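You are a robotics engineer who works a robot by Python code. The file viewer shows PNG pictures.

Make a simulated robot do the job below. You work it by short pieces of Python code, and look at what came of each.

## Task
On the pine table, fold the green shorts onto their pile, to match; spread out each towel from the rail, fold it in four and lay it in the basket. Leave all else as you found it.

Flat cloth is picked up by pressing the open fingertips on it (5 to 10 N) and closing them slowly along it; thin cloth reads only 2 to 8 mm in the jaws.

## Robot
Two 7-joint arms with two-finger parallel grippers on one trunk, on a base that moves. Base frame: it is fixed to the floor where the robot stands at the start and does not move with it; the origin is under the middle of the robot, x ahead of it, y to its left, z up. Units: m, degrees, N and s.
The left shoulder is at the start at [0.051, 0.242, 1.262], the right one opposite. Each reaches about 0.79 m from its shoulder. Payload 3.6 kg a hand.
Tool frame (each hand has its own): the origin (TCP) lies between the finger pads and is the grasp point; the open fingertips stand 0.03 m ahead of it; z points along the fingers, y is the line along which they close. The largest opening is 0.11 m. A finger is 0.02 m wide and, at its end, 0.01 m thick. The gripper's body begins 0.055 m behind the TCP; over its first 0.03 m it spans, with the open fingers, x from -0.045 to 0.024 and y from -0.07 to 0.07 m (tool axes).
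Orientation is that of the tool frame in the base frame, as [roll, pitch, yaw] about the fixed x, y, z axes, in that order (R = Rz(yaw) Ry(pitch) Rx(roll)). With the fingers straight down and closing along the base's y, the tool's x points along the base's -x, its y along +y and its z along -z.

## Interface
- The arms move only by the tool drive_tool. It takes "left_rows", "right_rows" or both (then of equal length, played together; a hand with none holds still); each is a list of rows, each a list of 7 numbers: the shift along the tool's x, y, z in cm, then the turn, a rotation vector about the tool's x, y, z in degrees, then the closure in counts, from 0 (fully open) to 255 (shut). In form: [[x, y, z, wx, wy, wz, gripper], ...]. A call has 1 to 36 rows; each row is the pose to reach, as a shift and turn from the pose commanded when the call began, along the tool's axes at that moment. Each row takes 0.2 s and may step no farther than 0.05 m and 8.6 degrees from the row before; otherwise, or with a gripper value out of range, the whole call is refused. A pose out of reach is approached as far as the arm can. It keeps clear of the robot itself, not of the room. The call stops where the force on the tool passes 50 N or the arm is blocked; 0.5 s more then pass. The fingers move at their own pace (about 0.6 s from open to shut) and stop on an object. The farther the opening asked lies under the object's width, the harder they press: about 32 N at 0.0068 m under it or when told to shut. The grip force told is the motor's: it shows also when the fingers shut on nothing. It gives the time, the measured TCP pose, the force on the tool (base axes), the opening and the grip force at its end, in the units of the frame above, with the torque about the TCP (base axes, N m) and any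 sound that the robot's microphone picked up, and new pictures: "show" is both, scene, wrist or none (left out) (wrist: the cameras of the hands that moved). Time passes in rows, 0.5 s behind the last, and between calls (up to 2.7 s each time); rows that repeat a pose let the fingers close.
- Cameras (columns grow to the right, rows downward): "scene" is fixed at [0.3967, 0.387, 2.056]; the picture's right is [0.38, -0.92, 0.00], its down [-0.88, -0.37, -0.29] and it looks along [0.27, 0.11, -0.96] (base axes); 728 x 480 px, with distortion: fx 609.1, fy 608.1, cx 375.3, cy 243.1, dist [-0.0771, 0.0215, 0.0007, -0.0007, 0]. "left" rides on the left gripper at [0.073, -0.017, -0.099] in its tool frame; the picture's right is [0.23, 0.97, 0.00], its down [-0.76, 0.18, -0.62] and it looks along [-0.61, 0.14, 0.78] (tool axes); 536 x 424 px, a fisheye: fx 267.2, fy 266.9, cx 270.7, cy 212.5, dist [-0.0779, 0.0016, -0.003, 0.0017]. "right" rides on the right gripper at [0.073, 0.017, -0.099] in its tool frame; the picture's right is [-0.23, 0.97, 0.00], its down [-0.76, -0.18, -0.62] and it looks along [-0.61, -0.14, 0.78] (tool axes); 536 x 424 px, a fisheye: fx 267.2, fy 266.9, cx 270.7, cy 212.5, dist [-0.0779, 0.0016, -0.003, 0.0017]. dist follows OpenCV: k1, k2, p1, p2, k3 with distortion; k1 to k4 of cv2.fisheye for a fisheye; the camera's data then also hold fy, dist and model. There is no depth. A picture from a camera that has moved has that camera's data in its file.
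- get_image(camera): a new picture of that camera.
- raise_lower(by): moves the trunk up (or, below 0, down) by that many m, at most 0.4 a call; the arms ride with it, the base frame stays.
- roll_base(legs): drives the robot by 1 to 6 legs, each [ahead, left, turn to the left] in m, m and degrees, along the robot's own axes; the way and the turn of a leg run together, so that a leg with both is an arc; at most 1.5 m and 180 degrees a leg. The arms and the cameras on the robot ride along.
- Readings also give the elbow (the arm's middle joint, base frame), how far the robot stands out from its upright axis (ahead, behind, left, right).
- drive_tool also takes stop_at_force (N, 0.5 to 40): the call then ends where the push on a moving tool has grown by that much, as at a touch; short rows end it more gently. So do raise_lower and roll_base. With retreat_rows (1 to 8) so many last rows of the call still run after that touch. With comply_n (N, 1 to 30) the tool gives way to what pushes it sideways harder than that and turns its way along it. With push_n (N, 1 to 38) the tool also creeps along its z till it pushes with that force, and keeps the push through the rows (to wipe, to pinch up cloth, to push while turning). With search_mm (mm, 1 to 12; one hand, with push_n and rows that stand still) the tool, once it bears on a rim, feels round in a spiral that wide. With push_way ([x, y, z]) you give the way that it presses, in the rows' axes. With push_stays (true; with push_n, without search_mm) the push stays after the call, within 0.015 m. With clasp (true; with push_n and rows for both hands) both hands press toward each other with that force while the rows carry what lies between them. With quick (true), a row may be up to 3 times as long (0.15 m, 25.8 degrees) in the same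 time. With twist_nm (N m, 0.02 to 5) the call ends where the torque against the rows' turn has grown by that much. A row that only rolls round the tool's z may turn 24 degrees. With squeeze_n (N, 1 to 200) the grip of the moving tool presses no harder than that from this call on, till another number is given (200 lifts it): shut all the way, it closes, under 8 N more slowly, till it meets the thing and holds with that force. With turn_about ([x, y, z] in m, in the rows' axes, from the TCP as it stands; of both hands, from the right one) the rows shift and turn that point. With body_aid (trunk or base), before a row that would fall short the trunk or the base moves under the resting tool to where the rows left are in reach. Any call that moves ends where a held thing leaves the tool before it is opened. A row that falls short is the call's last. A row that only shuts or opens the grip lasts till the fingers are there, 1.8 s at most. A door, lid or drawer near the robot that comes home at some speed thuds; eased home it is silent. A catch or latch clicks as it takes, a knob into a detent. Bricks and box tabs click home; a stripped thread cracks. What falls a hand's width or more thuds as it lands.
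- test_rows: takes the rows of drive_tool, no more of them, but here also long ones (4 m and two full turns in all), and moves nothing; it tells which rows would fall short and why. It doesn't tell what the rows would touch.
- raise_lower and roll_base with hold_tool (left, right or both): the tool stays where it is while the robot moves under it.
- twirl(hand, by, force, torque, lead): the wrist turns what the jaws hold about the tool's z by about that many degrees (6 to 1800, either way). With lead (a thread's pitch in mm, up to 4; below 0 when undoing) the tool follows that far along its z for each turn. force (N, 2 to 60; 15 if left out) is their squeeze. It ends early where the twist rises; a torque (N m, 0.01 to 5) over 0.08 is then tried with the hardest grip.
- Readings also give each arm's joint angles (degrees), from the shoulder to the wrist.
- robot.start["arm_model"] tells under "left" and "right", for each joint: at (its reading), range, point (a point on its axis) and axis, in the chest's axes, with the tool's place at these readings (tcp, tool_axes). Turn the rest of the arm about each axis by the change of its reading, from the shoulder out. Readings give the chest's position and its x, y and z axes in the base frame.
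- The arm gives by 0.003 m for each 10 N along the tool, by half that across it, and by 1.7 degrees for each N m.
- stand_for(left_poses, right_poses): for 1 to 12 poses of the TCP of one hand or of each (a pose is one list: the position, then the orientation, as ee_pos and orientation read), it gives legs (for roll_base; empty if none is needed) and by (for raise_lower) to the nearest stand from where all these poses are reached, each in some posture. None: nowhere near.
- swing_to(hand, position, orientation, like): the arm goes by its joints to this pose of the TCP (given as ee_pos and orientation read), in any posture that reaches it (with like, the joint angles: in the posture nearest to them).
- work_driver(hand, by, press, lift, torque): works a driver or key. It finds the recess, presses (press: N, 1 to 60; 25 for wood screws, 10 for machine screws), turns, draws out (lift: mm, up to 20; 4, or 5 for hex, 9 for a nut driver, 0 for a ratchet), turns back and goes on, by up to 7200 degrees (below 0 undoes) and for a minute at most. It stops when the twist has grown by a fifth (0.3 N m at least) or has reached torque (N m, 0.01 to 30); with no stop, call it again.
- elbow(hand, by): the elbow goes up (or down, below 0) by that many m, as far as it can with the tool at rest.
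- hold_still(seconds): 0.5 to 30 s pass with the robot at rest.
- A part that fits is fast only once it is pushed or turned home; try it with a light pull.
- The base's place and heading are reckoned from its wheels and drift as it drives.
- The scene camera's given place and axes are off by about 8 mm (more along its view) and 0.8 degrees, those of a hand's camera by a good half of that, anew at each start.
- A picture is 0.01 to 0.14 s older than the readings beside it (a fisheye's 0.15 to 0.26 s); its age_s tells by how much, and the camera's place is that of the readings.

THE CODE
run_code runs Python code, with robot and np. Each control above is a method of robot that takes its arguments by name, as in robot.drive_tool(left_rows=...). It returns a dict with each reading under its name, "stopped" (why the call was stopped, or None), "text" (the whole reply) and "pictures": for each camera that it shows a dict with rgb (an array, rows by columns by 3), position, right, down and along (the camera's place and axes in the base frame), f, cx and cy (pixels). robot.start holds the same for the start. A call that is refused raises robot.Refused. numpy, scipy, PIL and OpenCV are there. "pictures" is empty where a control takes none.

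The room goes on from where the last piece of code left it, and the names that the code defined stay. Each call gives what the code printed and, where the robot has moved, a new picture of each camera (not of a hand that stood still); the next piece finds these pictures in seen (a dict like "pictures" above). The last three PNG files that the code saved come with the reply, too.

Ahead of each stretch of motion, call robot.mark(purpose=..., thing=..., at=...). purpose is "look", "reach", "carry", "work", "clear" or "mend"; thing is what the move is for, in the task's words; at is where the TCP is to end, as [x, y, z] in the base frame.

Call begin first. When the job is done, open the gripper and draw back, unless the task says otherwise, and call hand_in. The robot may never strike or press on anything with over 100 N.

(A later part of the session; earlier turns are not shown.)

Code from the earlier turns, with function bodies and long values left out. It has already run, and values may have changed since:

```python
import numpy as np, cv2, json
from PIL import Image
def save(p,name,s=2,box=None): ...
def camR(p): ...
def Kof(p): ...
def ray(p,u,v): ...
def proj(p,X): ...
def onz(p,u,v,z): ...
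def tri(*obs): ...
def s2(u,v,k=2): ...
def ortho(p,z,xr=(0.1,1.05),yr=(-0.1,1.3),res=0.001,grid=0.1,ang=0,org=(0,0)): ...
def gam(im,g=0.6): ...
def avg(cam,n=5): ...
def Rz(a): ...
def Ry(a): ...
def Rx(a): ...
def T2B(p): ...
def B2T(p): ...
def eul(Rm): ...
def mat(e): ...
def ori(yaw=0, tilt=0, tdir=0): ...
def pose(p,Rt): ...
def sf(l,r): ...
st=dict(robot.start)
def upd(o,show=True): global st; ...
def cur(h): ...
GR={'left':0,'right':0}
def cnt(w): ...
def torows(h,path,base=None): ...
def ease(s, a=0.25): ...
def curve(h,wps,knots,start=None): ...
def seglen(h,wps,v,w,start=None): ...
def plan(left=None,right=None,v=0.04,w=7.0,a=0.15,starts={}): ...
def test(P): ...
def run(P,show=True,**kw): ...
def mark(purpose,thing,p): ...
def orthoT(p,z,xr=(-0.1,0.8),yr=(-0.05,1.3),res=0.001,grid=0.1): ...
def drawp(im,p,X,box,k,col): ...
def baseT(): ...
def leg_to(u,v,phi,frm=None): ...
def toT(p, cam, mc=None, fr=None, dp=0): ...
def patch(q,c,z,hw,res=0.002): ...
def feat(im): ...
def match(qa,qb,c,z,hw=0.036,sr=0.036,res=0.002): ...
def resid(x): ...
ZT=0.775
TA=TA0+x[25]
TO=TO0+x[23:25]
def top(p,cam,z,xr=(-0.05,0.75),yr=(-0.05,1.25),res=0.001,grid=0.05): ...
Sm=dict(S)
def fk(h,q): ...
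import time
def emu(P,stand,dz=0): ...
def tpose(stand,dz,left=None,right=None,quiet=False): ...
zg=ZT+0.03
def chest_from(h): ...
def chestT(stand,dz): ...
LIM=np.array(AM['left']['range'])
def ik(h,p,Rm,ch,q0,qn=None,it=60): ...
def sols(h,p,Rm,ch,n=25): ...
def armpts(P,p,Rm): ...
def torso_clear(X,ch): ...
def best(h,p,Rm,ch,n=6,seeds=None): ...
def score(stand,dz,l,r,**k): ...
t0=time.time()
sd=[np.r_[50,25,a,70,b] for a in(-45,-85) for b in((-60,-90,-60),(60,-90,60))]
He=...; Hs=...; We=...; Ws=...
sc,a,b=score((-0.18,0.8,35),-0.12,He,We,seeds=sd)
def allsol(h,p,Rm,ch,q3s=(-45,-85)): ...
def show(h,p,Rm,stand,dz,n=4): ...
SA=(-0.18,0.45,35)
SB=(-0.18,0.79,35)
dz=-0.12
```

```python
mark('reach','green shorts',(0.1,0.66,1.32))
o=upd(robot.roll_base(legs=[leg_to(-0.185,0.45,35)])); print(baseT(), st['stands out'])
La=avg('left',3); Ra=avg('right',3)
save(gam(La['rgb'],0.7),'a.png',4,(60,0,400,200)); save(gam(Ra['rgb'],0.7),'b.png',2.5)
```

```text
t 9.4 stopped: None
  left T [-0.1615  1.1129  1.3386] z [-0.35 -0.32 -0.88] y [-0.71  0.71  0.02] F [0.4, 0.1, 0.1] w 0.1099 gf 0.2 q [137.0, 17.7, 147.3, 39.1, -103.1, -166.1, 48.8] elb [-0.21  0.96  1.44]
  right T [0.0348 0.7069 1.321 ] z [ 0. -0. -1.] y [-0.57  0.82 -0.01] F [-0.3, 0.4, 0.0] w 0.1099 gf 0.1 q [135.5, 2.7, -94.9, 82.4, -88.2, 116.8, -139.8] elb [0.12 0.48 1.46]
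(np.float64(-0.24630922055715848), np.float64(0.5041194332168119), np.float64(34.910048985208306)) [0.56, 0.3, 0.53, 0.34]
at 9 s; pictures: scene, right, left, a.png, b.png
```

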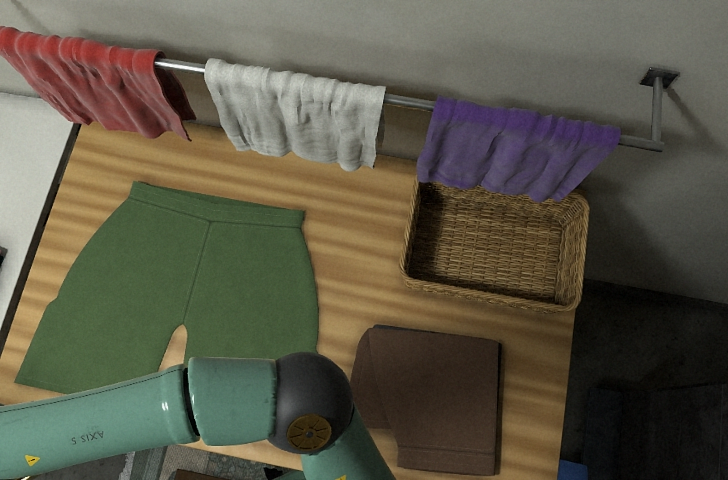

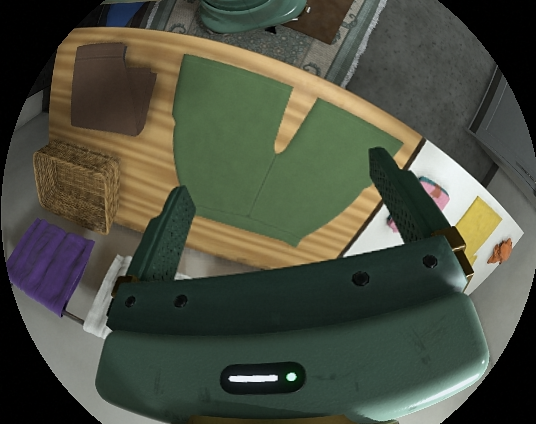

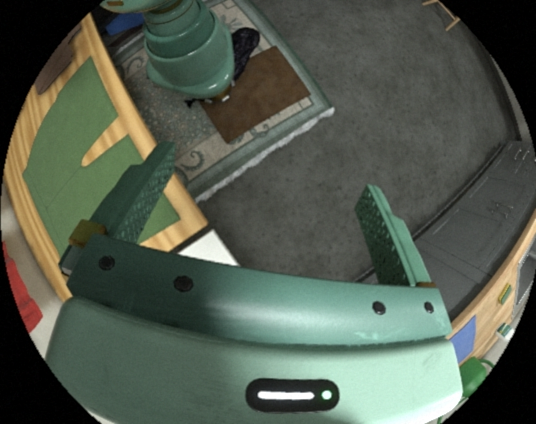

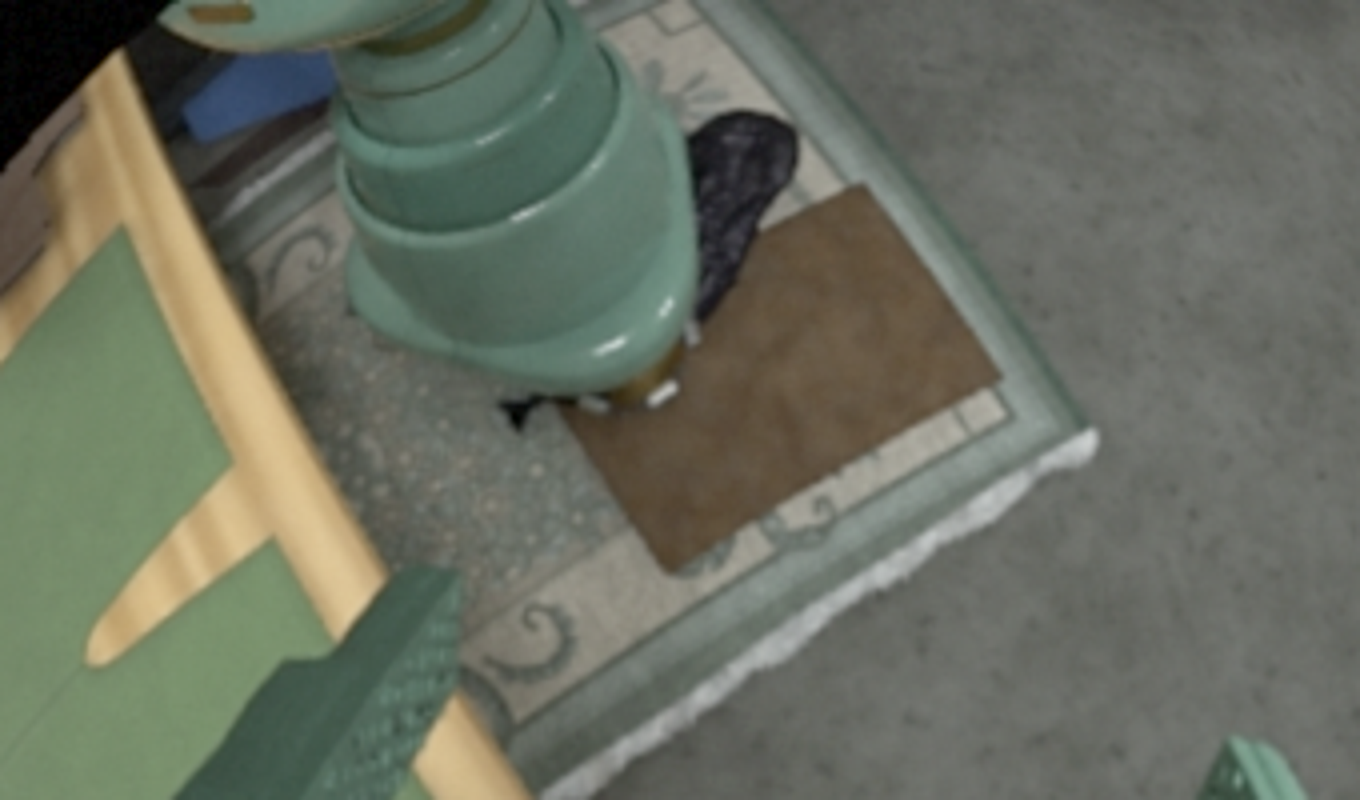

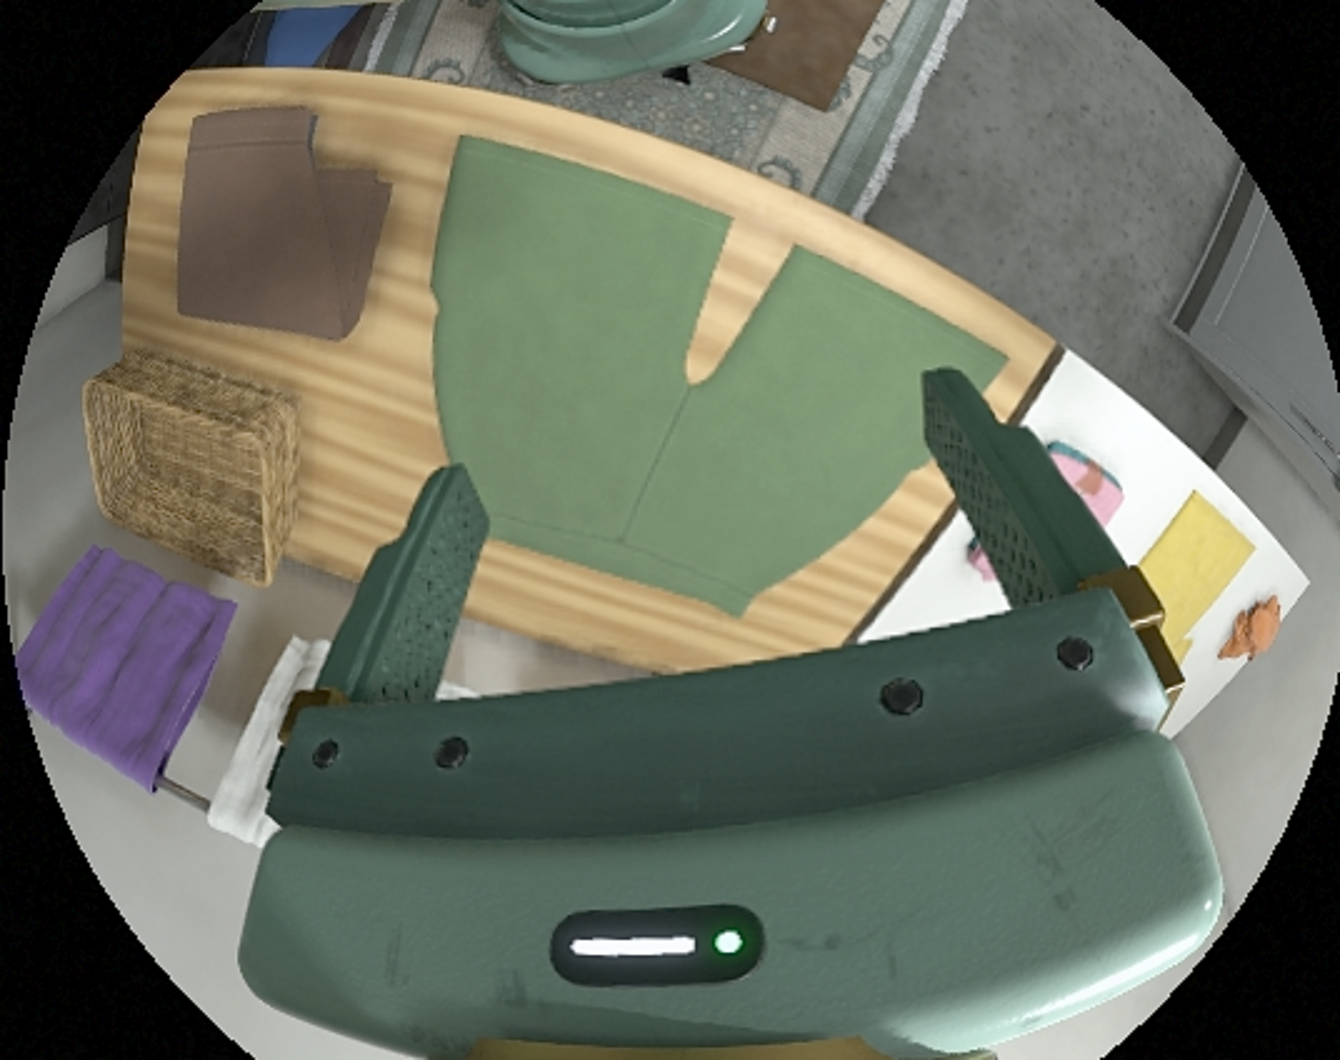

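```python
def leg_to(u,v,phi,frm=None):
    u0,v0,h0=frm or baseT(); d=(Rz(-h0)@np.array([u-u0,v-v0,0]))[:2]; w=np.radians(phi-h0)
    if abs(w)>1e-4:
        V=np.array([[np.sin(w),-(1-np.cos(w))],[1-np.cos(w),np.sin(w)]])/w; d=np.linalg.solve(V,d)
    return [float(d[0]),float(d[1]),float(phi-h0)]
q=toT(La,'left'); u0,v0,h0=baseT(); print(q['position'])
for px in((100,4),(110,10),(125,12),(140,11),(143,13),(145,25),(145,45)):
    r=ray(q,*px); o_=q['position']; t=((np.array([u0,v0])-o_[:2])@r[:2])/(r[:2]@r[:2]); X=o_+t*r; print(px,(X-[u0,v0,0]).round(3))
# drift from landmarks
sq=toT(Sm,'scene')
LM={'hemR':(0.052,0.494),'hemRi':(0.053,0.78),'hemLi':(0.054,0.847),'hemL':(0.055,1.135),'crotch':(0.242,0.814),'wL':(0.538,1.014),'wR':(0.536,0.613),'pFR':(0.327,0.157),'pNL':(0.045,0.321),'pH':(0.11,0.435),'pFL':(0.305,0.424)}
for p,cam in((La,'left'),(Ra,'right')):
    q=toT(p,cam); print(cam,[(n,(1000*(X[:2]-c)).round().tolist()) for n,c in LM.items() for X,sc in[match(sq,q,c,ZT+0.003)] if sc>0.85])
```

```text
[-0.159   1.0876  1.4581]
(100, 4) [0.155 0.019 0.999]
(110, 10) [0.147 0.016 0.941]
(125, 12) [0.12  0.007 0.875]
(140, 11) [ 0.084 -0.     0.821]
(143, 13) [ 0.08  -0.001  0.8  ]
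(145, 25) [0.096 0.001 0.73 ]
(145, 45) [0.137 0.012 0.623]
left [('hemR', [-4.0, -6.0]), ('hemRi', [-1.0, -9.0]), ('hemLi', [-0.0, -7.0]), ('crotch', [-0.0, -9.0]), ('wR', [-6.0, -9.0]), ('pH', [-8.0, -6.0]), ('pFL', [-11.0, -6.0])]
right [('hemR', [1.0, -10.0]), ('hemRi', [2.0, -10.0]), ('hemLi', [3.0, -10.0]), ('crotch', [3.0, -12.0]), ('wL', [5.0, -17.0]), ('pH', [-1.0, -16.0]), ('pFL', [-1.0, -14.0])]
at 9 s; pictures: none, as the robot has not moved
```

```python
def shiftT(du,dv,dang=0,about=(0,0)):
    # things seen by the hands at X+d truly lie at X: move the table frame accordingly
    global TO,TA
    a=np.r_[about,0.]; B=T2B(a+[du,dv,0]); TA=TA+dang; TO=(B-Rz(TA)@a)[:2]
shiftT(0,-0.011)
def swing(h,p,Rm,like=None,show=True):
    x=pose(p,Rm); kw={} if like is None else {'like':[float(a) for a in like]}
    return upd(robot.swing_to(hand=h,position=x[:3],orientation=x[3:],**kw),show)
mark('reach','green shorts',(0.49,0.62,0.93))
upd(robot.roll_base(legs=[leg_to(-0.182,0.452,35)]),False); print(baseT())
upd(robot.raise_lower(by=-0.12)); print(st['chest position'],st['chest axes'])
swing('right',(0.48,0.62,0.93),ori(0,25),[75,20,-60,60,62,-98,95])
```

```text
(np.float64(-0.17954821754439673), np.float64(0.45009098961918287), np.float64(34.5100489852083))
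t 13.1 stopped: None
  left T [-0.0997  1.0609  1.2194] z [-0.35 -0.33 -0.88] y [-0.71  0.71  0.01] F [-0.1, 0.5, -0.2] w 0.1099 gf 0.0 q [133.5, 1.9, 102.5, 56.7, -76.5, -161.2, 17.2] elb [-0.05  0.88  1.3 ]
  right T [0.0965 0.6547 1.2022] z [ 0.01 -0.   -1.  ] y [-0.57  0.82 -0.01] F [-0.6, -0.2, 0.0] w 0.1099 gf 0.0 q [140.7, 4.6, -89.1, 90.1, -89.2, 117.7, -132.1] elb [0.22 0.44 1.34]
[0.1498, 0.4071, 1.1523] [[0.6792, 0.7133, -0.1727], [-0.7206, 0.6928, 0.0273], [0.1391, 0.1059, 0.9846]]
t 18.9 stopped: None
  left T [-0.0992  1.0618  1.2184] z [-0.35 -0.34 -0.87] y [-0.71  0.71  0.01] F [-0.1, 0.2, -0.1] w 0.1099 gf 0.0 q [133.5, 1.9, 102.6, 56.6, -76.6, -161.3, 17.3] elb [-0.05  0.88  1.3 ]
  right T [0.4801 0.6202 0.9301] z [ 0.42  0.   -0.91] y [-0.  1.  0.] F [-0.1, 0.6, 0.1] w 0.1099 gf 0.1 q [81.8, 24.9, -67.1, 75.8, 84.0, -118.1, 116.6] elb [0.32 0.38 1.05]
at 19 s; pictures: scene, right, left
```

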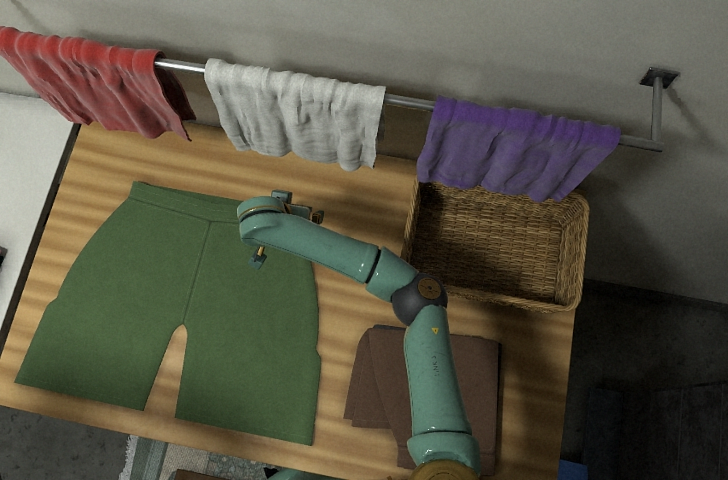

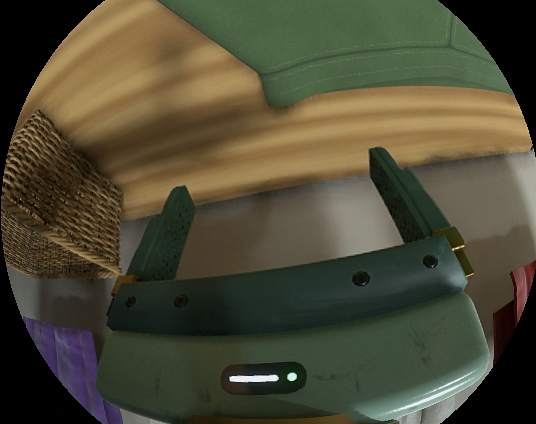

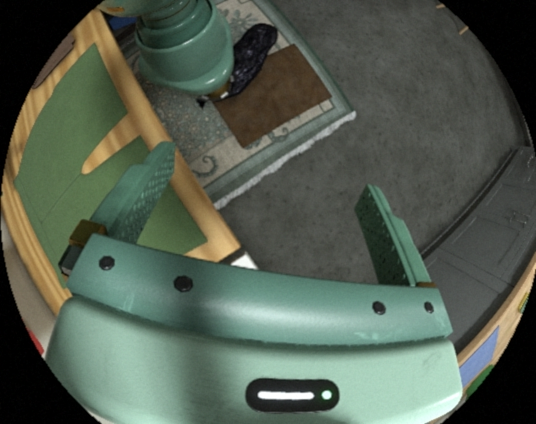

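```python
ch=chest_from('right'); u0,v0,h0=baseT(); print(Rz(-h0)@(ch[0]-[u0,v0,0]),eul(Rz(-h0)@ch[1]))
for p in((0.09,0.56,0.93),(0.08,0.51,zg)):
    print([(round(m),q.round(),round(tc,3)) for m,q,tc,e in allsol('left',p,ori(0,5),ch)])
mark('reach','green shorts',(0.095,0.57,0.92))
try: swing('left',(0.095,0.57,0.92),ori(0,8),[62,0,-78,108,120,-145,120])
except robot.Refused as e: print('refused',e)
```

```text
[ 0.0624 -0.0464  1.1532] [ 2.3686 10.53    0.6909]
[(20, array([  74.,    3.,  -77.,  124.,  123., -143.,  133.]), np.float64(0.032)), (19, array([  88.,    5.,  -87.,  124., -145.,  118., -138.]), np.float64(0.032)), (12, array([ 142.,  -11., -123.,  124.,  -85.,   41., -109.]), np.float64(0.029))]
[(14, array([  40.,   -2.,  -78.,  113.,   90., -150.,  118.]), np.float64(0.022)), (3, array([  72.,   -2., -101.,  113., -161.,  110., -133.]), np.float64(0.025)), (2, array([   4.,  -18.,  -55.,  113.,   55., -162.,   83.]), np.float64(-0.083)), (1, array([  5., -18., -55., 113.,  89., 163., 118.]), np.float64(-0.08)), (1, array([  48.,   -1.,  -83.,  113.,  161.,  141., -171.]), np.float64(0.025)), (1, array([ 30.,  -5., -71., 113., 124., 163., 152.]), np.float64(0.011))]
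refused it found no way there; nothing moved
at 19 s; pictures: scene
```

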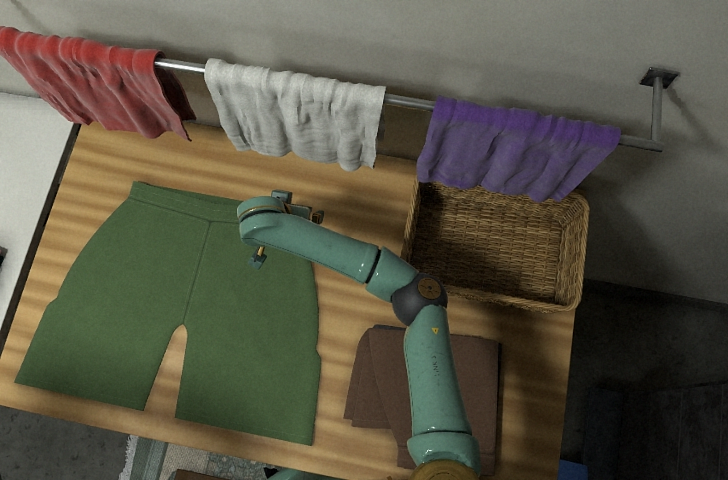

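```python
q0=np.array(st['left_joint angles']); c,C=ch
def jpath(h,qa,qb,n=21):
    return np.array([C@fk(h,qa+(qb-qa)*s)[0]+c for s in np.linspace(0,1,n)])
def dev(X):
    a,b=X[0],X[-1]; d=b-a; t=np.clip((X-a)@d/(d@d),0,1); return np.linalg.norm(X-a-t[:,None]*d,axis=1).max()
cands=[]
for p in[(0.1,0.8,0.95),(0.1,0.95,0.95),(0.05,1.05,0.95),(0.0,1.1,0.95),(0.1,1.0,1.05),(0.2,0.9,1.0)]:
    for tl in(10,35):
        Rm=ori(15,tl,35)
        for m,q,tc,e in allsol('left',p,Rm,ch,(-20,-60)):
            if q[5]<0 and m>8:
                X=jpath('left',q0,q); print(p,tl,round(m),q.round(),'dev',round(dev(X),2),'zmin',X[:,2].min().round(2),'zmax',X[:,2].max().round(2),'umax',X[:,0].max().round(2))
```

```text
(0.1, 0.8, 0.95) 10 14 [  64.   34.  -52.  123.  124. -150.  113.] dev 0.2 zmin 0.95 zmax 1.35 umax 0.16
(0.1, 0.95, 0.95) 10 18 [  57.   39.  -33.  105.  114. -146.   77.] dev 0.15 zmin 0.95 zmax 1.25 umax 0.12
(0.1, 0.95, 0.95) 35 22 [  33.   17.   -3.  122.   71. -139.   47.] dev 0.16 zmin 0.95 zmax 1.22 umax 0.1
(0.1, 0.95, 0.95) 35 22 [  40.   42.  -23.  122.   76. -117.   58.] dev 0.18 zmin 0.95 zmax 1.24 umax 0.1
(0.05, 1.05, 0.95) 10 26 [  54.   47.  -23.   94.  108. -138.   53.] dev 0.17 zmin 0.95 zmax 1.22 umax 0.06
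(0.05, 1.05, 0.95) 35 32 [  33.   53.  -11.  112.   79. -101.   36.] dev 0.24 zmin 0.95 zmax 1.22 umax 0.05
(0.05, 1.05, 0.95) 35 32 [ 52.  70. -43. 112.  80. -79.  41.] dev 0.27 zmin 0.95 zmax 1.37 umax 0.07
(0.05, 1.05, 0.95) 35 23 [  40.    5.   25.  112.   63. -141.   14.] dev 0.13 zmin 0.95 zmax 1.22 umax 0.05
(0.0, 1.1, 0.95) 10 52 [  63.   65.  -44.   89.  110. -112.   33.] dev 0.22 zmin 0.95 zmax 1.3 umax 0.02
(0.0, 1.1, 0.95) 10 31 [  50.   53.  -17.   89.  107. -133.   40.] dev 0.2 zmin 0.95 zmax 1.22 umax 0.0
(0.0, 1.1, 0.95) 10 11 [  81.  -12.   69.   89.  -12. -131.  -41.] dev 0.01 zmin 0.95 zmax 1.22 umax -0.0
(0.0, 1.1, 0.95) 35 37 [ 25.  59.  -2. 107.  83. -92.  24.] dev 0.27 zmin 0.95 zmax 1.22 umax -0.0
(0.0, 1.1, 0.95) 35 37 [ 47.  80. -41. 107.  85. -66.  26.] dev 0.3 zmin 0.95 zmax 1.37 umax 0.03
(0.0, 1.1, 0.95) 35 35 [  33.   25.   22.  107.   76. -129.   15.] dev 0.17 zmin 0.95 zmax 1.22 umax -0.0
(0.1, 1.0, 1.05) 10 10 [  76.   44.  -39.   94.  132. -154.   79.] dev 0.17 zmin 1.05 zmax 1.33 umax 0.11
(0.1, 1.0, 1.05) 35 30 [  57.   45.  -20.  114.   95. -130.   60.] dev 0.18 zmin 1.05 zmax 1.28 umax 0.1
(0.2, 0.9, 1.0) 10 9 [  73.   23.  -41.   89.  118. -155.   89.] dev 0.19 zmin 1.0 zmax 1.29 umax 0.21
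(0.2, 0.9, 1.0) 35 30 [  58.   23.  -33.  110.   79. -134.   71.] dev 0.16 zmin 1.0 zmax 1.26 umax 0.2
(0.2, 0.9, 1.0) 35 15 [  48.   -4.   -8.  110.   59. -149.   50.] dev 0.11 zmin 1.0 zmax 1.22 umax 0.2
at 19 s; pictures: none, as the robot has not moved
```

```python
try:
    swing('left',(0.11,0.92,0.96),ori(10,20,35),[52,36,-35,112,100,-135,78])
    P=plan(left=[((0.085,0.6,0.9),ori(0,5),cnt(0.05)),((0.08,0.51,zg+0.03),ori(0,0),cnt(0.05)),((0.08,0.51,zg),ori(0,0),cnt(0.05))]); test(P)
except robot.Refused as e: print('refused',e)
```

```text
t 23.6 stopped: None
  left T [0.1102 0.9199 0.961 ] z [ 0.28  0.2  -0.94] y [-0.2   0.97  0.15] F [0.0, -0.4, 0.0] w 0.1099 gf 0.1 q [58.8, 42.9, -39.4, 115.2, 102.2, -132.3, 72.2] elb [-0.2   0.98  0.99]
  right T [0.4801 0.62   0.9301] z [ 0.42  0.   -0.91] y [-0.  1. -0.] F [-0.6, 0.5, -0.4] w 0.1099 gf 0.0 q [81.9, 25.0, -67.1, 76.0, 84.1, -118.3, 116.7] elb [0.32 0.38 1.05]
14 rows; left hand would fall short: row 10, 11, 12, 13, 14 (row 10: the arm would meet the robot's body; short by 0.026 m and 1.0 degrees; the last pose is in reach with the trunk moved by 0.05 m; with body_aid the robot looks for a place from which the rows are in reach)
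at 24 s; pictures: scene, left
```

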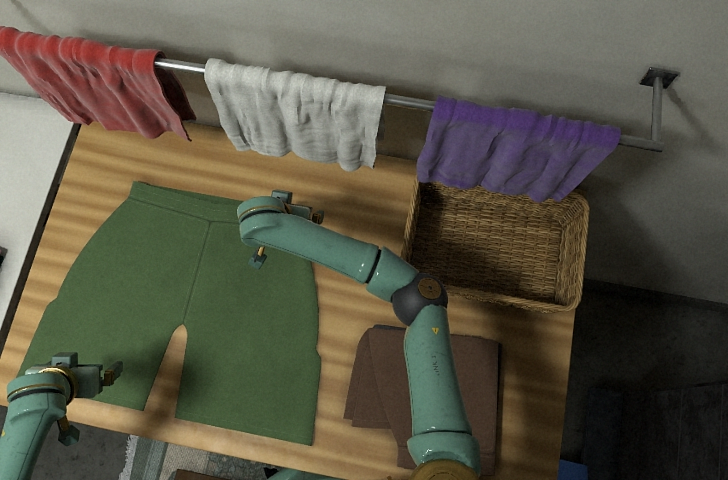

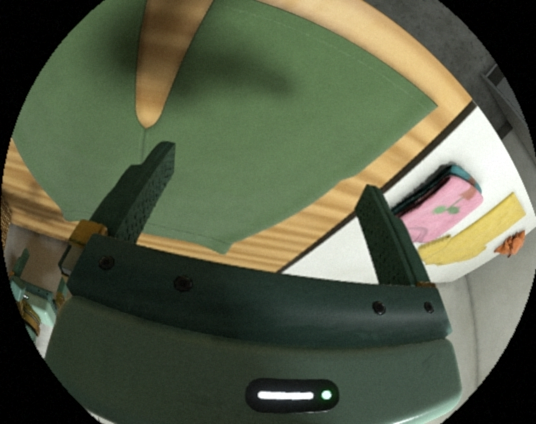

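```python
w5=cnt(0.05)
for ug,lean,yaw in((0.08,8,0),(0.08,15,0),(0.09,8,0),(0.1,0,0),(0.09,12,0),(0.08,10,15),(0.08,10,-15)):
    Rl=ori(yaw,lean,180)
    P=plan(left=[((ug+0.01,0.62,0.89),ori(yaw,lean*0.5,180),w5),((ug,0.51,zg+0.04),Rl,w5),((ug,0.51,zg),Rl,w5)],right=[((0.495,0.623,0.89),ori(0,25),w5),((0.51,0.626,zg+0.04),ori(0,25),w5),((0.51,0.626,zg),ori(0,25),w5)])
    print(ug,lean,yaw,end=' '); test(P)
```

```text
0.08 8 0 14 rows; left hand would fall short: row 11, 12, 13, 14 (row 11: the arm would meet the robot's body; short by 0.043 m and 1.0 degrees; the last pose is in reach with the trunk moved by 0.05 m; with body_aid the robot looks for a place from which the rows are in reach)
0.08 15 0 14 rows; left hand would fall short: row 11, 12, 13 (row 11: the arm would meet the robot's body; short by 0.018 m and 1.0 degrees; another posture of the arm reaches the last pose; with body_aid the robot looks for a place from which the rows are in reach)
0.09 8 0 14 rows; left hand would fall short: row 11, 12, 13, 14 (row 11: the arm would meet the robot's body; short by 0.021 m and 1.0 degrees; another posture of the arm reaches the last pose; with body_aid the robot looks for a place from which the rows are in reach)
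0.1 0 0 14 rows; left hand would fall short: row 11, 12, 13, 14 (row 11: the arm would meet the robot's body; short by 0.023 m and 0.0 degrees; another posture of the arm reaches the last pose; with body_aid the robot looks for a place from which the rows are in reach)
0.09 12 0 14 rows; left hand would fall short: row 11, 12 (row 11: the arm would meet the robot's body; short by 0.004 m and 0.0 degrees; another posture of the arm reaches the last pose; with body_aid the robot looks for a place from which the rows are in reach)
0.08 10 15 14 rows; left hand would fall short: row 11, 12, 13, 14 (row 11: the arm would meet the robot's body; short by 0.045 m and 2.0 degrees; another posture of the arm reaches the last pose; with body_aid the robot looks for a place from which the rows are in reach)
0.08 10 -15 14 rows; left hand would fall short: row 11, 12, 13, 14 (row 11: the arm would meet the robot's body; short by 0.021 m and 1.0 degrees; another posture of the arm reaches the last pose; with body_aid the robot looks for a place from which the rows are in reach)
at 24 s; pictures: scene
```

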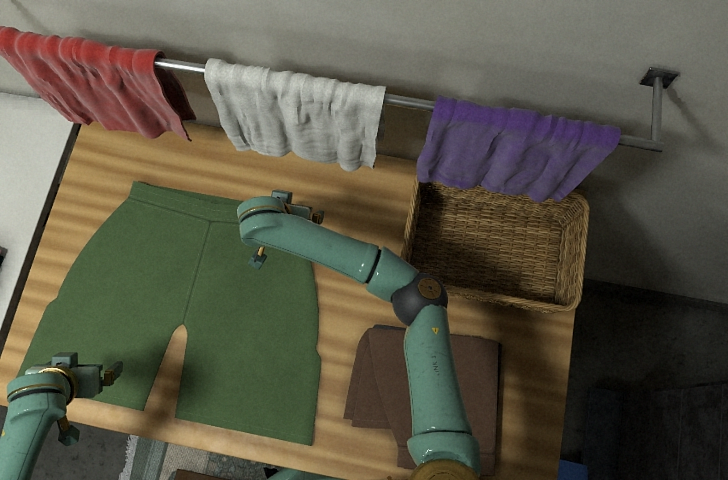

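```python
def testat(P,stand,dz=0):
    Q=emu(P,stand,dz); n=len(next(iter(Q.values()))); idx=np.unique(np.linspace(0,n-1,min(n,36)).round().astype(int))
    return robot.test_rows(**{h+'_rows':torows(h,[x[i] for i in idx]) for h,x in Q.items()})['text']
Rl=ori(0,8,180)
P=plan(left=[((0.09,0.62,0.89),ori(0,4,180),w5),((0.078,0.505,zg+0.04),Rl,w5),((0.078,0.505,zg),Rl,w5)],right=[((0.495,0.623,0.89),ori(0,25),w5),((0.51,0.626,zg+0.04),ori(0,25),w5),((0.51,0.626,zg),ori(0,25),w5),][:3])
for s in((-0.2,0.42,34.5),(-0.21,0.42,34.5),(-0.19,0.40,34.5),(-0.21,0.44,30),(-0.2,0.44,28),(-0.22,0.45,34.5)):
    print(s,testat(P,s)[:300])
Rb=avg('right',3); Lb=avg('left',3)
for p,cam in((Lb,'left'),(Rb,'right')):
    q=toT(p,cam); print(cam,[(n,(1000*(X[:2]-c)).round().tolist()) for n,c in LM.items() for X,sc in[match(sq,q,c,ZT+0.003)] if sc>0.85])
Image.fromarray(top(Rb,'right',ZT+0.003,(0.42,0.62),(0.52,0.88),0.0003,0.02)).save('a.png')
```

```text
(-0.2, 0.42, 34.5) every row is in reach
(-0.21, 0.42, 34.5) every row is in reach
(-0.19, 0.4, 34.5) every row is in reach
(-0.21, 0.44, 30) every row is in reach
(-0.2, 0.44, 28) every row is in reach
(-0.22, 0.45, 34.5) every row is in reach
left []
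right [('wR', [9.0, 7.0])]
at 24 s; pictures: scene, a.png
```

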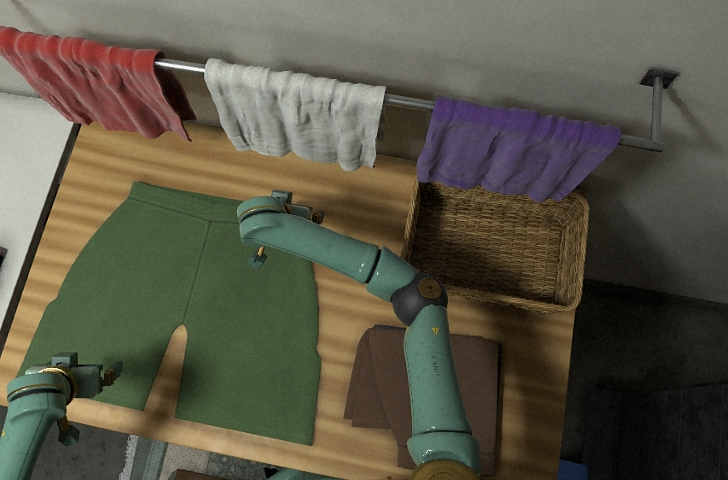

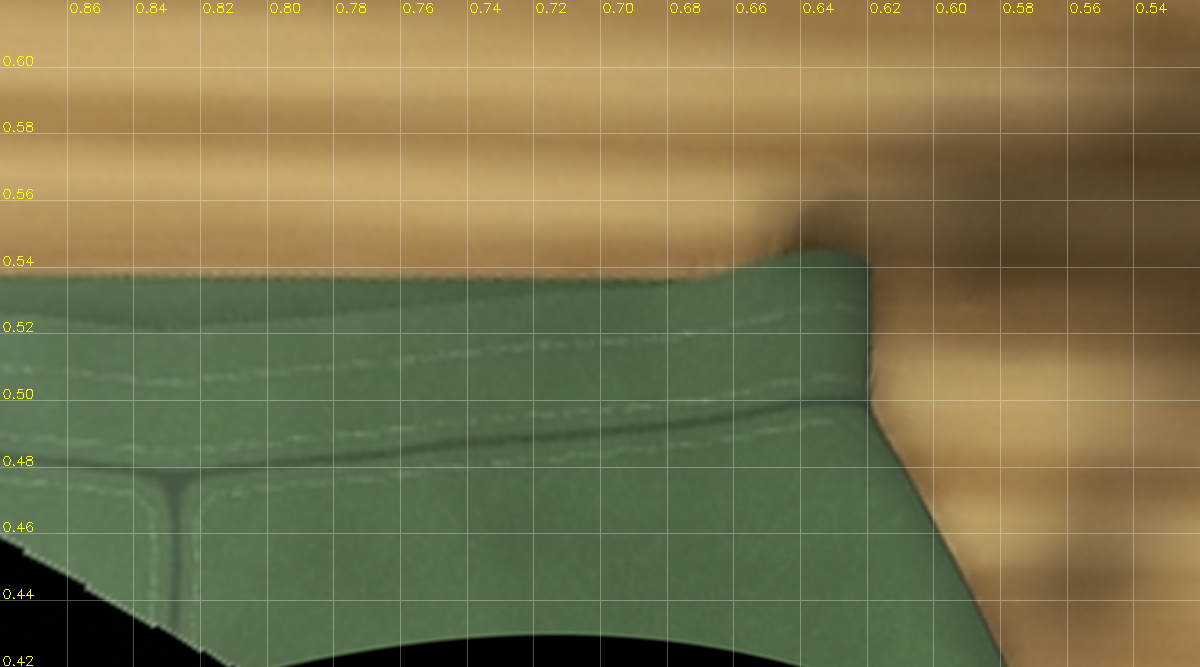

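```python
mark('reach','green shorts',(0.078,0.505,zg+0.045))
upd(robot.roll_base(legs=[leg_to(-0.205,0.43,34)]),False); print(baseT())
P=plan(left=[((0.085,0.62,0.89),ori(0,4,180),w5),((0.078,0.507,zg+0.045),Rl,w5)],right=[((0.495,0.623,0.89),ori(0,25),w5),((0.51,0.63,zg+0.045),ori(0,25),w5)])
o=test(P)
if 'every row' in o['text']: run(P)
Rb=avg('right',3); Lb=avg('left',3)
Image.fromarray(top(Rb,'right',ZT+0.005,(0.42,0.62),(0.52,0.88),0.0003,0.02)).save('a.png')
Image.fromarray(top(Lb,'left',ZT+0.005,(-0.02,0.22),(0.36,0.7),0.0003,0.02)).save('b.png')
```

```text
(np.float64(-0.20860658097649531), np.float64(0.43274418833917516), np.float64(34.2100489852083))
12 rows; every row is in reach
t 28.3 stopped: None
  left T [0.0785 0.508  0.85  ] z [-0.13 -0.   -0.99] y [-0.  1. -0.] F [-0.1, -0.1, 0.1] w 0.0512 gf 0.1 q [67.6, -2.5, -84.3, 105.3, 116.0, -133.3, 118.8] elb [-0.03  0.79  0.97]
  right T [0.5096 0.6299 0.8502] z [ 0.43 -0.   -0.9 ] y [0. 1. 0.] F [-0.2, 0.2, -0.2] w 0.0505 gf 0.0 q [80.8, 10.8, -68.8, 40.9, 67.0, -90.4, 92.0] elb [0.27 0.42 1.04]
  extra {"left joints allow a turn about the tool's z of": [310.0, -60.0], "right joints allow a turn about the tool's z of": [80.0, -270.0]}
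at 28 s; pictures: scene, right, left, a.png, b.png
```

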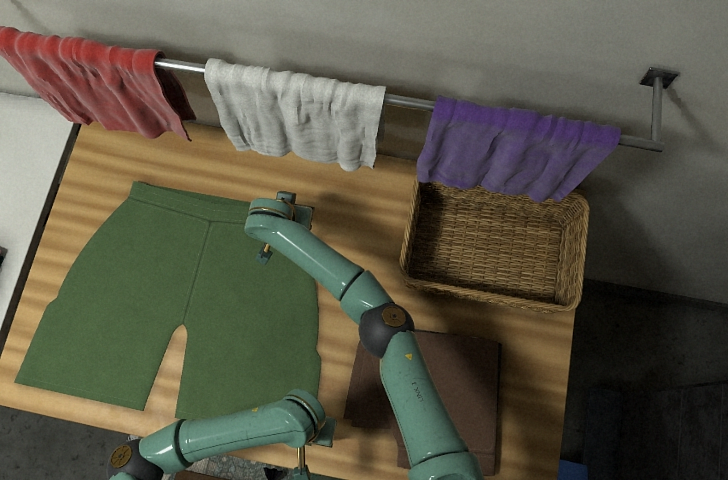

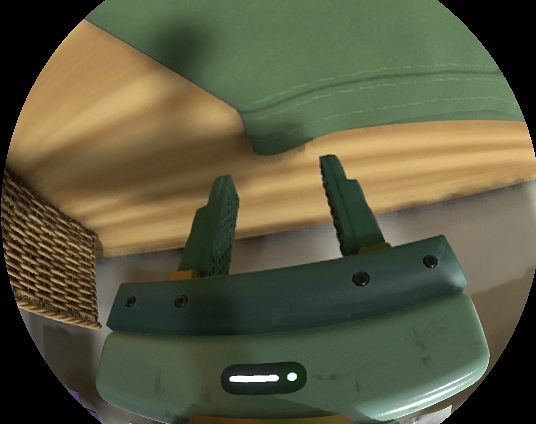

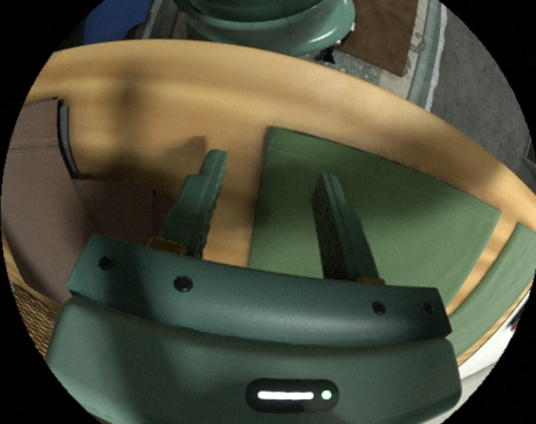

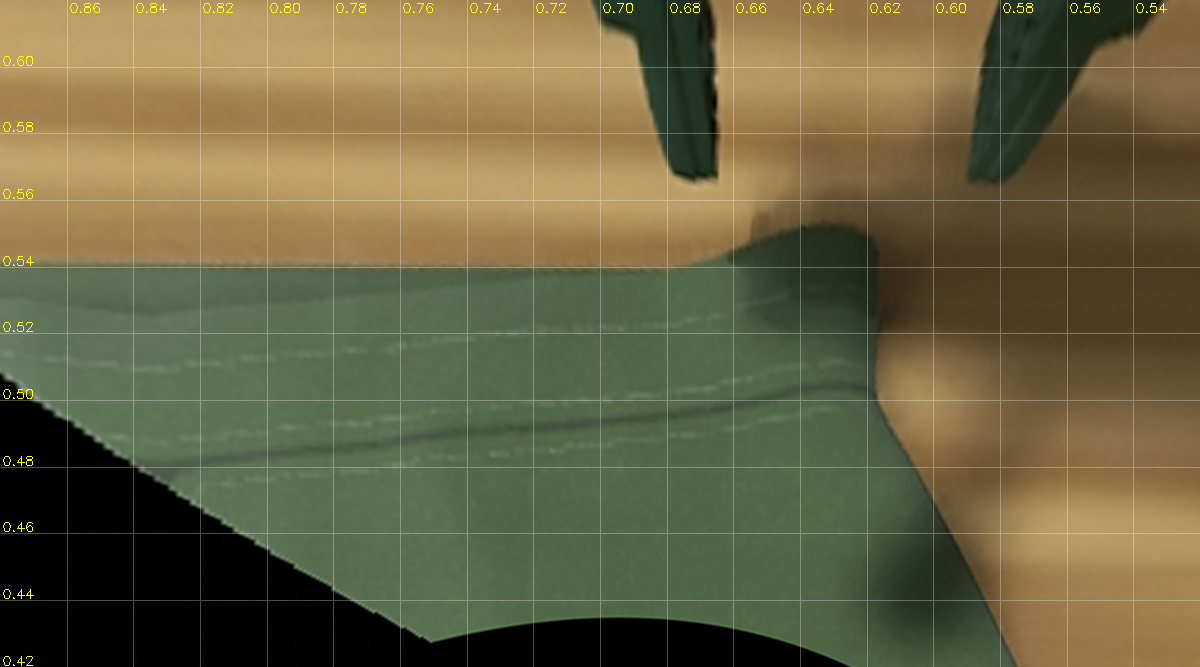

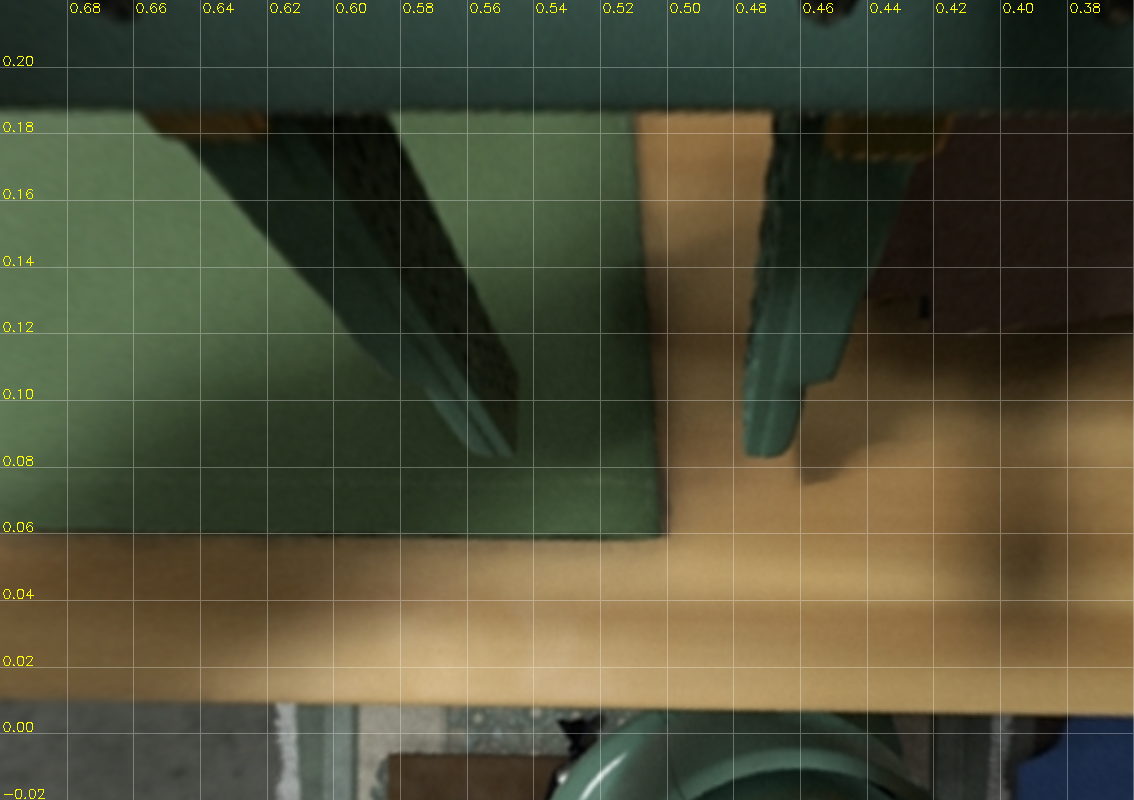

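```python
shiftT(0.005,0.006)
mark('reach','green shorts',(0.075,0.51,zg+0.005))
P=plan(left=[((0.073,0.510,zg+0.018),Rl,w5)],right=[((0.508,0.626,zg+0.019),ori(0,25),w5)],v=0.012); test(P)
run(P,False,stop_at_force=4)
o=upd(robot.drive_tool(left_rows=[[0,0,0,0,0,0,round(w5)]]*2,right_rows=[[0,0,0,0,0,0,round(w5)]]*2,push_n=7)); print(o['text'][-600:])
```

```text
3 rows; every row is in reach
t 31.4 stopped: None
  left T [0.0725 0.5092 0.8189] z [-0.14  0.   -0.99] y [0. 1. 0.] F [0.1, -0.2, 0.2] w 0.0512 gf 0.1 q [62.5, -1.1, -84.3, 103.2, 110.0, -132.8, 114.3] elb [-0.05  0.78  0.95]
  right T [0.5085 0.6262 0.822 ] z [ 0.42  0.01 -0.91] y [-0.01  1.    0.01] F [-0.4, -0.1, 0.0] w 0.0505 gf 0.1 q [79.9, 7.3, -69.0, 31.9, 64.6, -82.6, 86.1] elb [0.25 0.43 1.04]
  extra {'left_mean force': [0.08, -0.01, 0.32], 'right_mean force': [-0.24, 0.24, -0.34], "left joints allow a turn about the tool's z of": [300.0, -60.0], "right joints allow a turn about the tool's z of": [80.0, -260.0]}
 [-0.24, 0.24, -0.34]
right_wrist_torque: [0.0, -0.05, 0.0]
right_gripper_width: 0.0505
right_gripper_force: 0.1
right_joint angles: [79.9, 7.3, -69.0, 31.9, 64.6, -82.6, 86.1]
right_elbow: [0.5221, 0.4641, 1.037]
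left joints allow a turn about the tool's z of: [300.0, -60.0]
right joints allow a turn about the tool's z of: [80.0, -260.0]
trunk travel left (down, up): [-0.256, 0.507]
robot x, y, heading: [0.0693, 0.3685, 45.5]
stands out: [0.74, 0.29, 0.28, 0.36]
chest position: [0.1305, 0.3822, 1.1516]
chest axes: [[0.6852, 0.7073, -0.1739], [-0.7146, 0.699, 0.0276], [0.1411, 0.1054, 0.9844]]
at 31 s; pictures: scene, right, left
```

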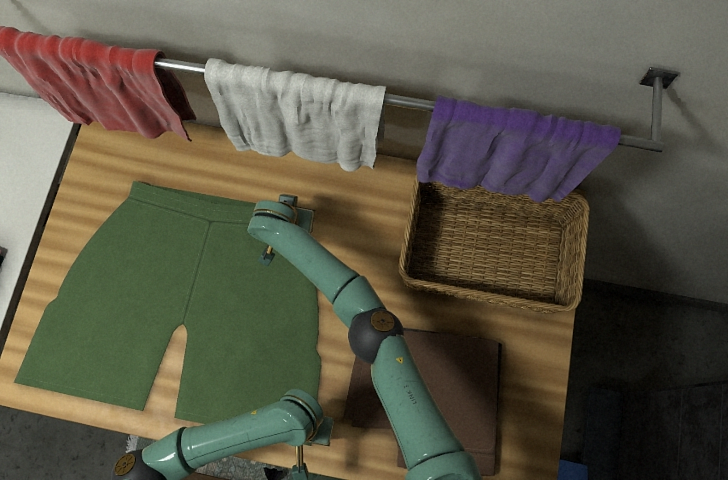

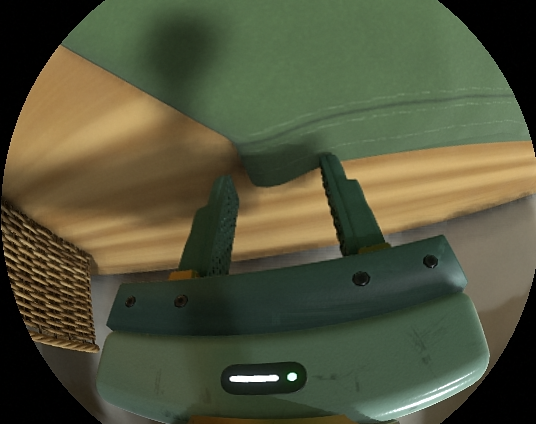

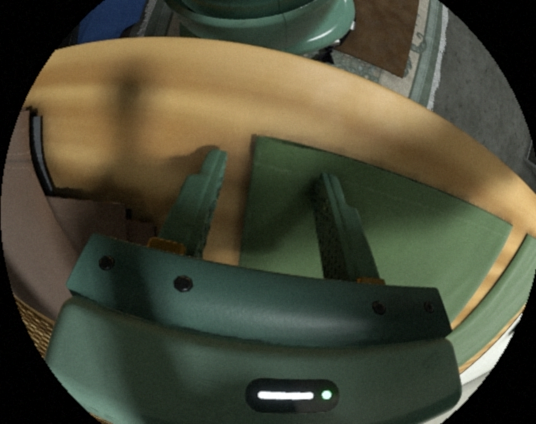

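```python
o=upd(robot.drive_tool(left_rows=[[0,0,0,0,0,0,round(w5)]]*8,right_rows=[[0,0,0,0,0,0,round(w5)]]*8,push_n=7,show='wrist'))
def wr(s=2.2,box=(110,40,430,300),cams=('left','right'),name='w.png'):
    ims=[gam(avg(c,2)['rgb'],0.7)[box[1]:box[3],box[0]:box[2]] for c in cams]
    Image.fromarray(cv2.resize(np.hstack(ims),None,fx=s,fy=s,interpolation=cv2.INTER_CUBIC)).save(name)
wr()
```

```text
t 33.3 stopped: None
  left T [0.0713 0.5098 0.8136] z [-0.14  0.01 -0.99] y [0.   1.   0.01] F [0.0, 0.5, 7.4] w 0.0512 gf 0.3 q [61.8, -1.1, -84.7, 102.7, 108.6, -132.4, 113.6] elb [-0.05  0.78  0.95]
  right T [0.5113 0.625  0.8163] z [ 0.42  0.01 -0.91] y [-0.    1.    0.01] F [-2.6, 1.0, 4.3] w 0.0508 gf 0.8 q [79.9, 6.2, -69.0, 28.6, 64.0, -80.0, 83.8] elb [0.25 0.44 1.04]
  extra {'left_mean force': [0.05, 0.56, 4.3], 'right_mean force': [-0.81, 0.3, 1.27], "left joints allow a turn about the tool's z of": [300.0, -60.0], "right joints allow a turn about the tool's z of": [90.0, -260.0]}
at 33 s; pictures: scene, right, left, w.png
```

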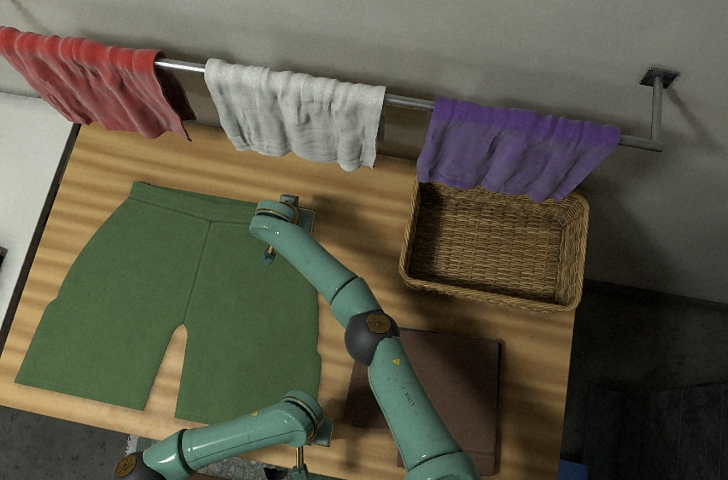

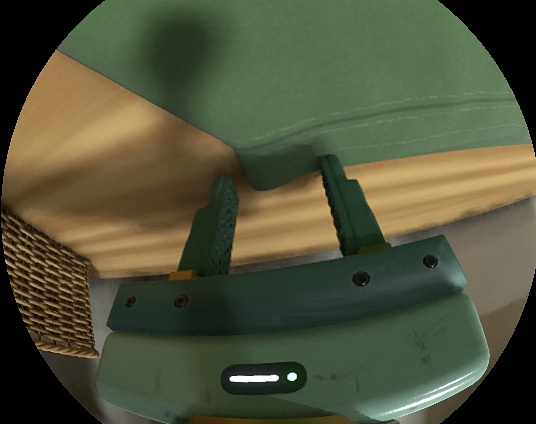

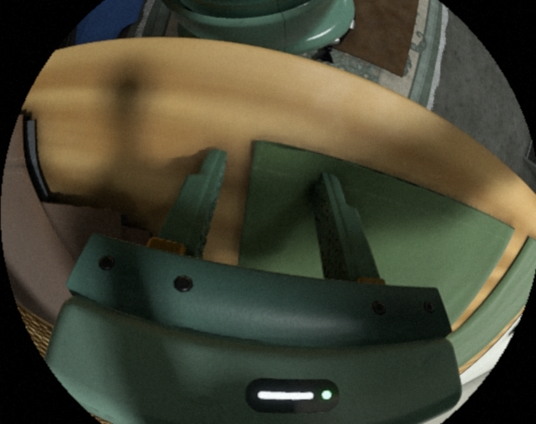

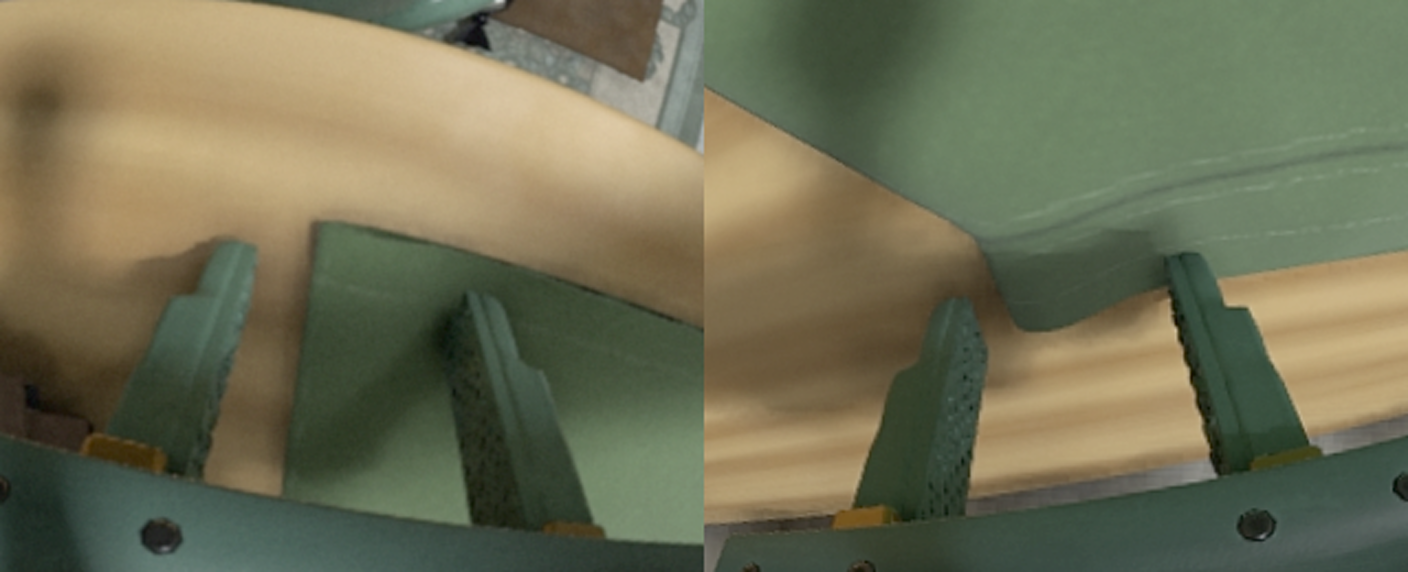

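```python
ZT=0.78; zg=ZT+0.033
def pinchrows(w0,sgn,n=8,hold=2,pre=0):
    rows=[[0,0,0,0,0,0,round(cnt(w0))]]*pre
    for i in range(1,n+1):
        w=w0*(1-i/n); rows.append([0,sgn*100*(w0-max(w,0.006))/2,0,0,0,0,round(cnt(w))])
    return rows+[rows[-1]]*hold
mark('work','green shorts',(0.072,0.532,zg))
o=upd(robot.drive_tool(left_rows=pinchrows(0.05,1,pre=1),right_rows=pinchrows(0.05,1,pre=1),push_n=7)); GR.update(left=255,right=255); wr()
```

```text
t 35.4 stopped: stopped in row 9 (right hand): the force on the tool passed its limit at 57 N (the readings are from after the stop); the commanded pose is now the measured one
  left T [0.0692 0.5287 0.8141] z [-0.13  0.01 -0.99] y [0.01 1.   0.01] F [0.0, 0.3, 2.4] w 0.0053 gf 4.6 q [62.6, 2.1, -84.5, 105.0, 108.9, -132.2, 112.3] elb [-0.06  0.8   0.95]
  right T [0.5062 0.6413 0.8164] z [ 0.44  0.03 -0.9 ] y [-0.03  1.    0.02] F [-1.5, 1.2, 3.3] w 0.004 gf 31.9 q [80.1, 2.9, -68.1, 24.9, 61.0, -77.4, 82.3] elb [0.24 0.45 1.04]
  extra {"left joints allow a turn about the tool's z of": [300.0, -60.0], "right joints allow a turn about the tool's z of": [90.0, -260.0], 'stops so far': '1, the hardest at 57 N', 'stopped in row 9 (right hand)': 'the force on the tool passed its limit at 57 N (the readings are from after the stop); the commanded pose is now the measured one'}
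at 35 s; hardest force stop 57 N; pictures: scene, right, left, w.png
```

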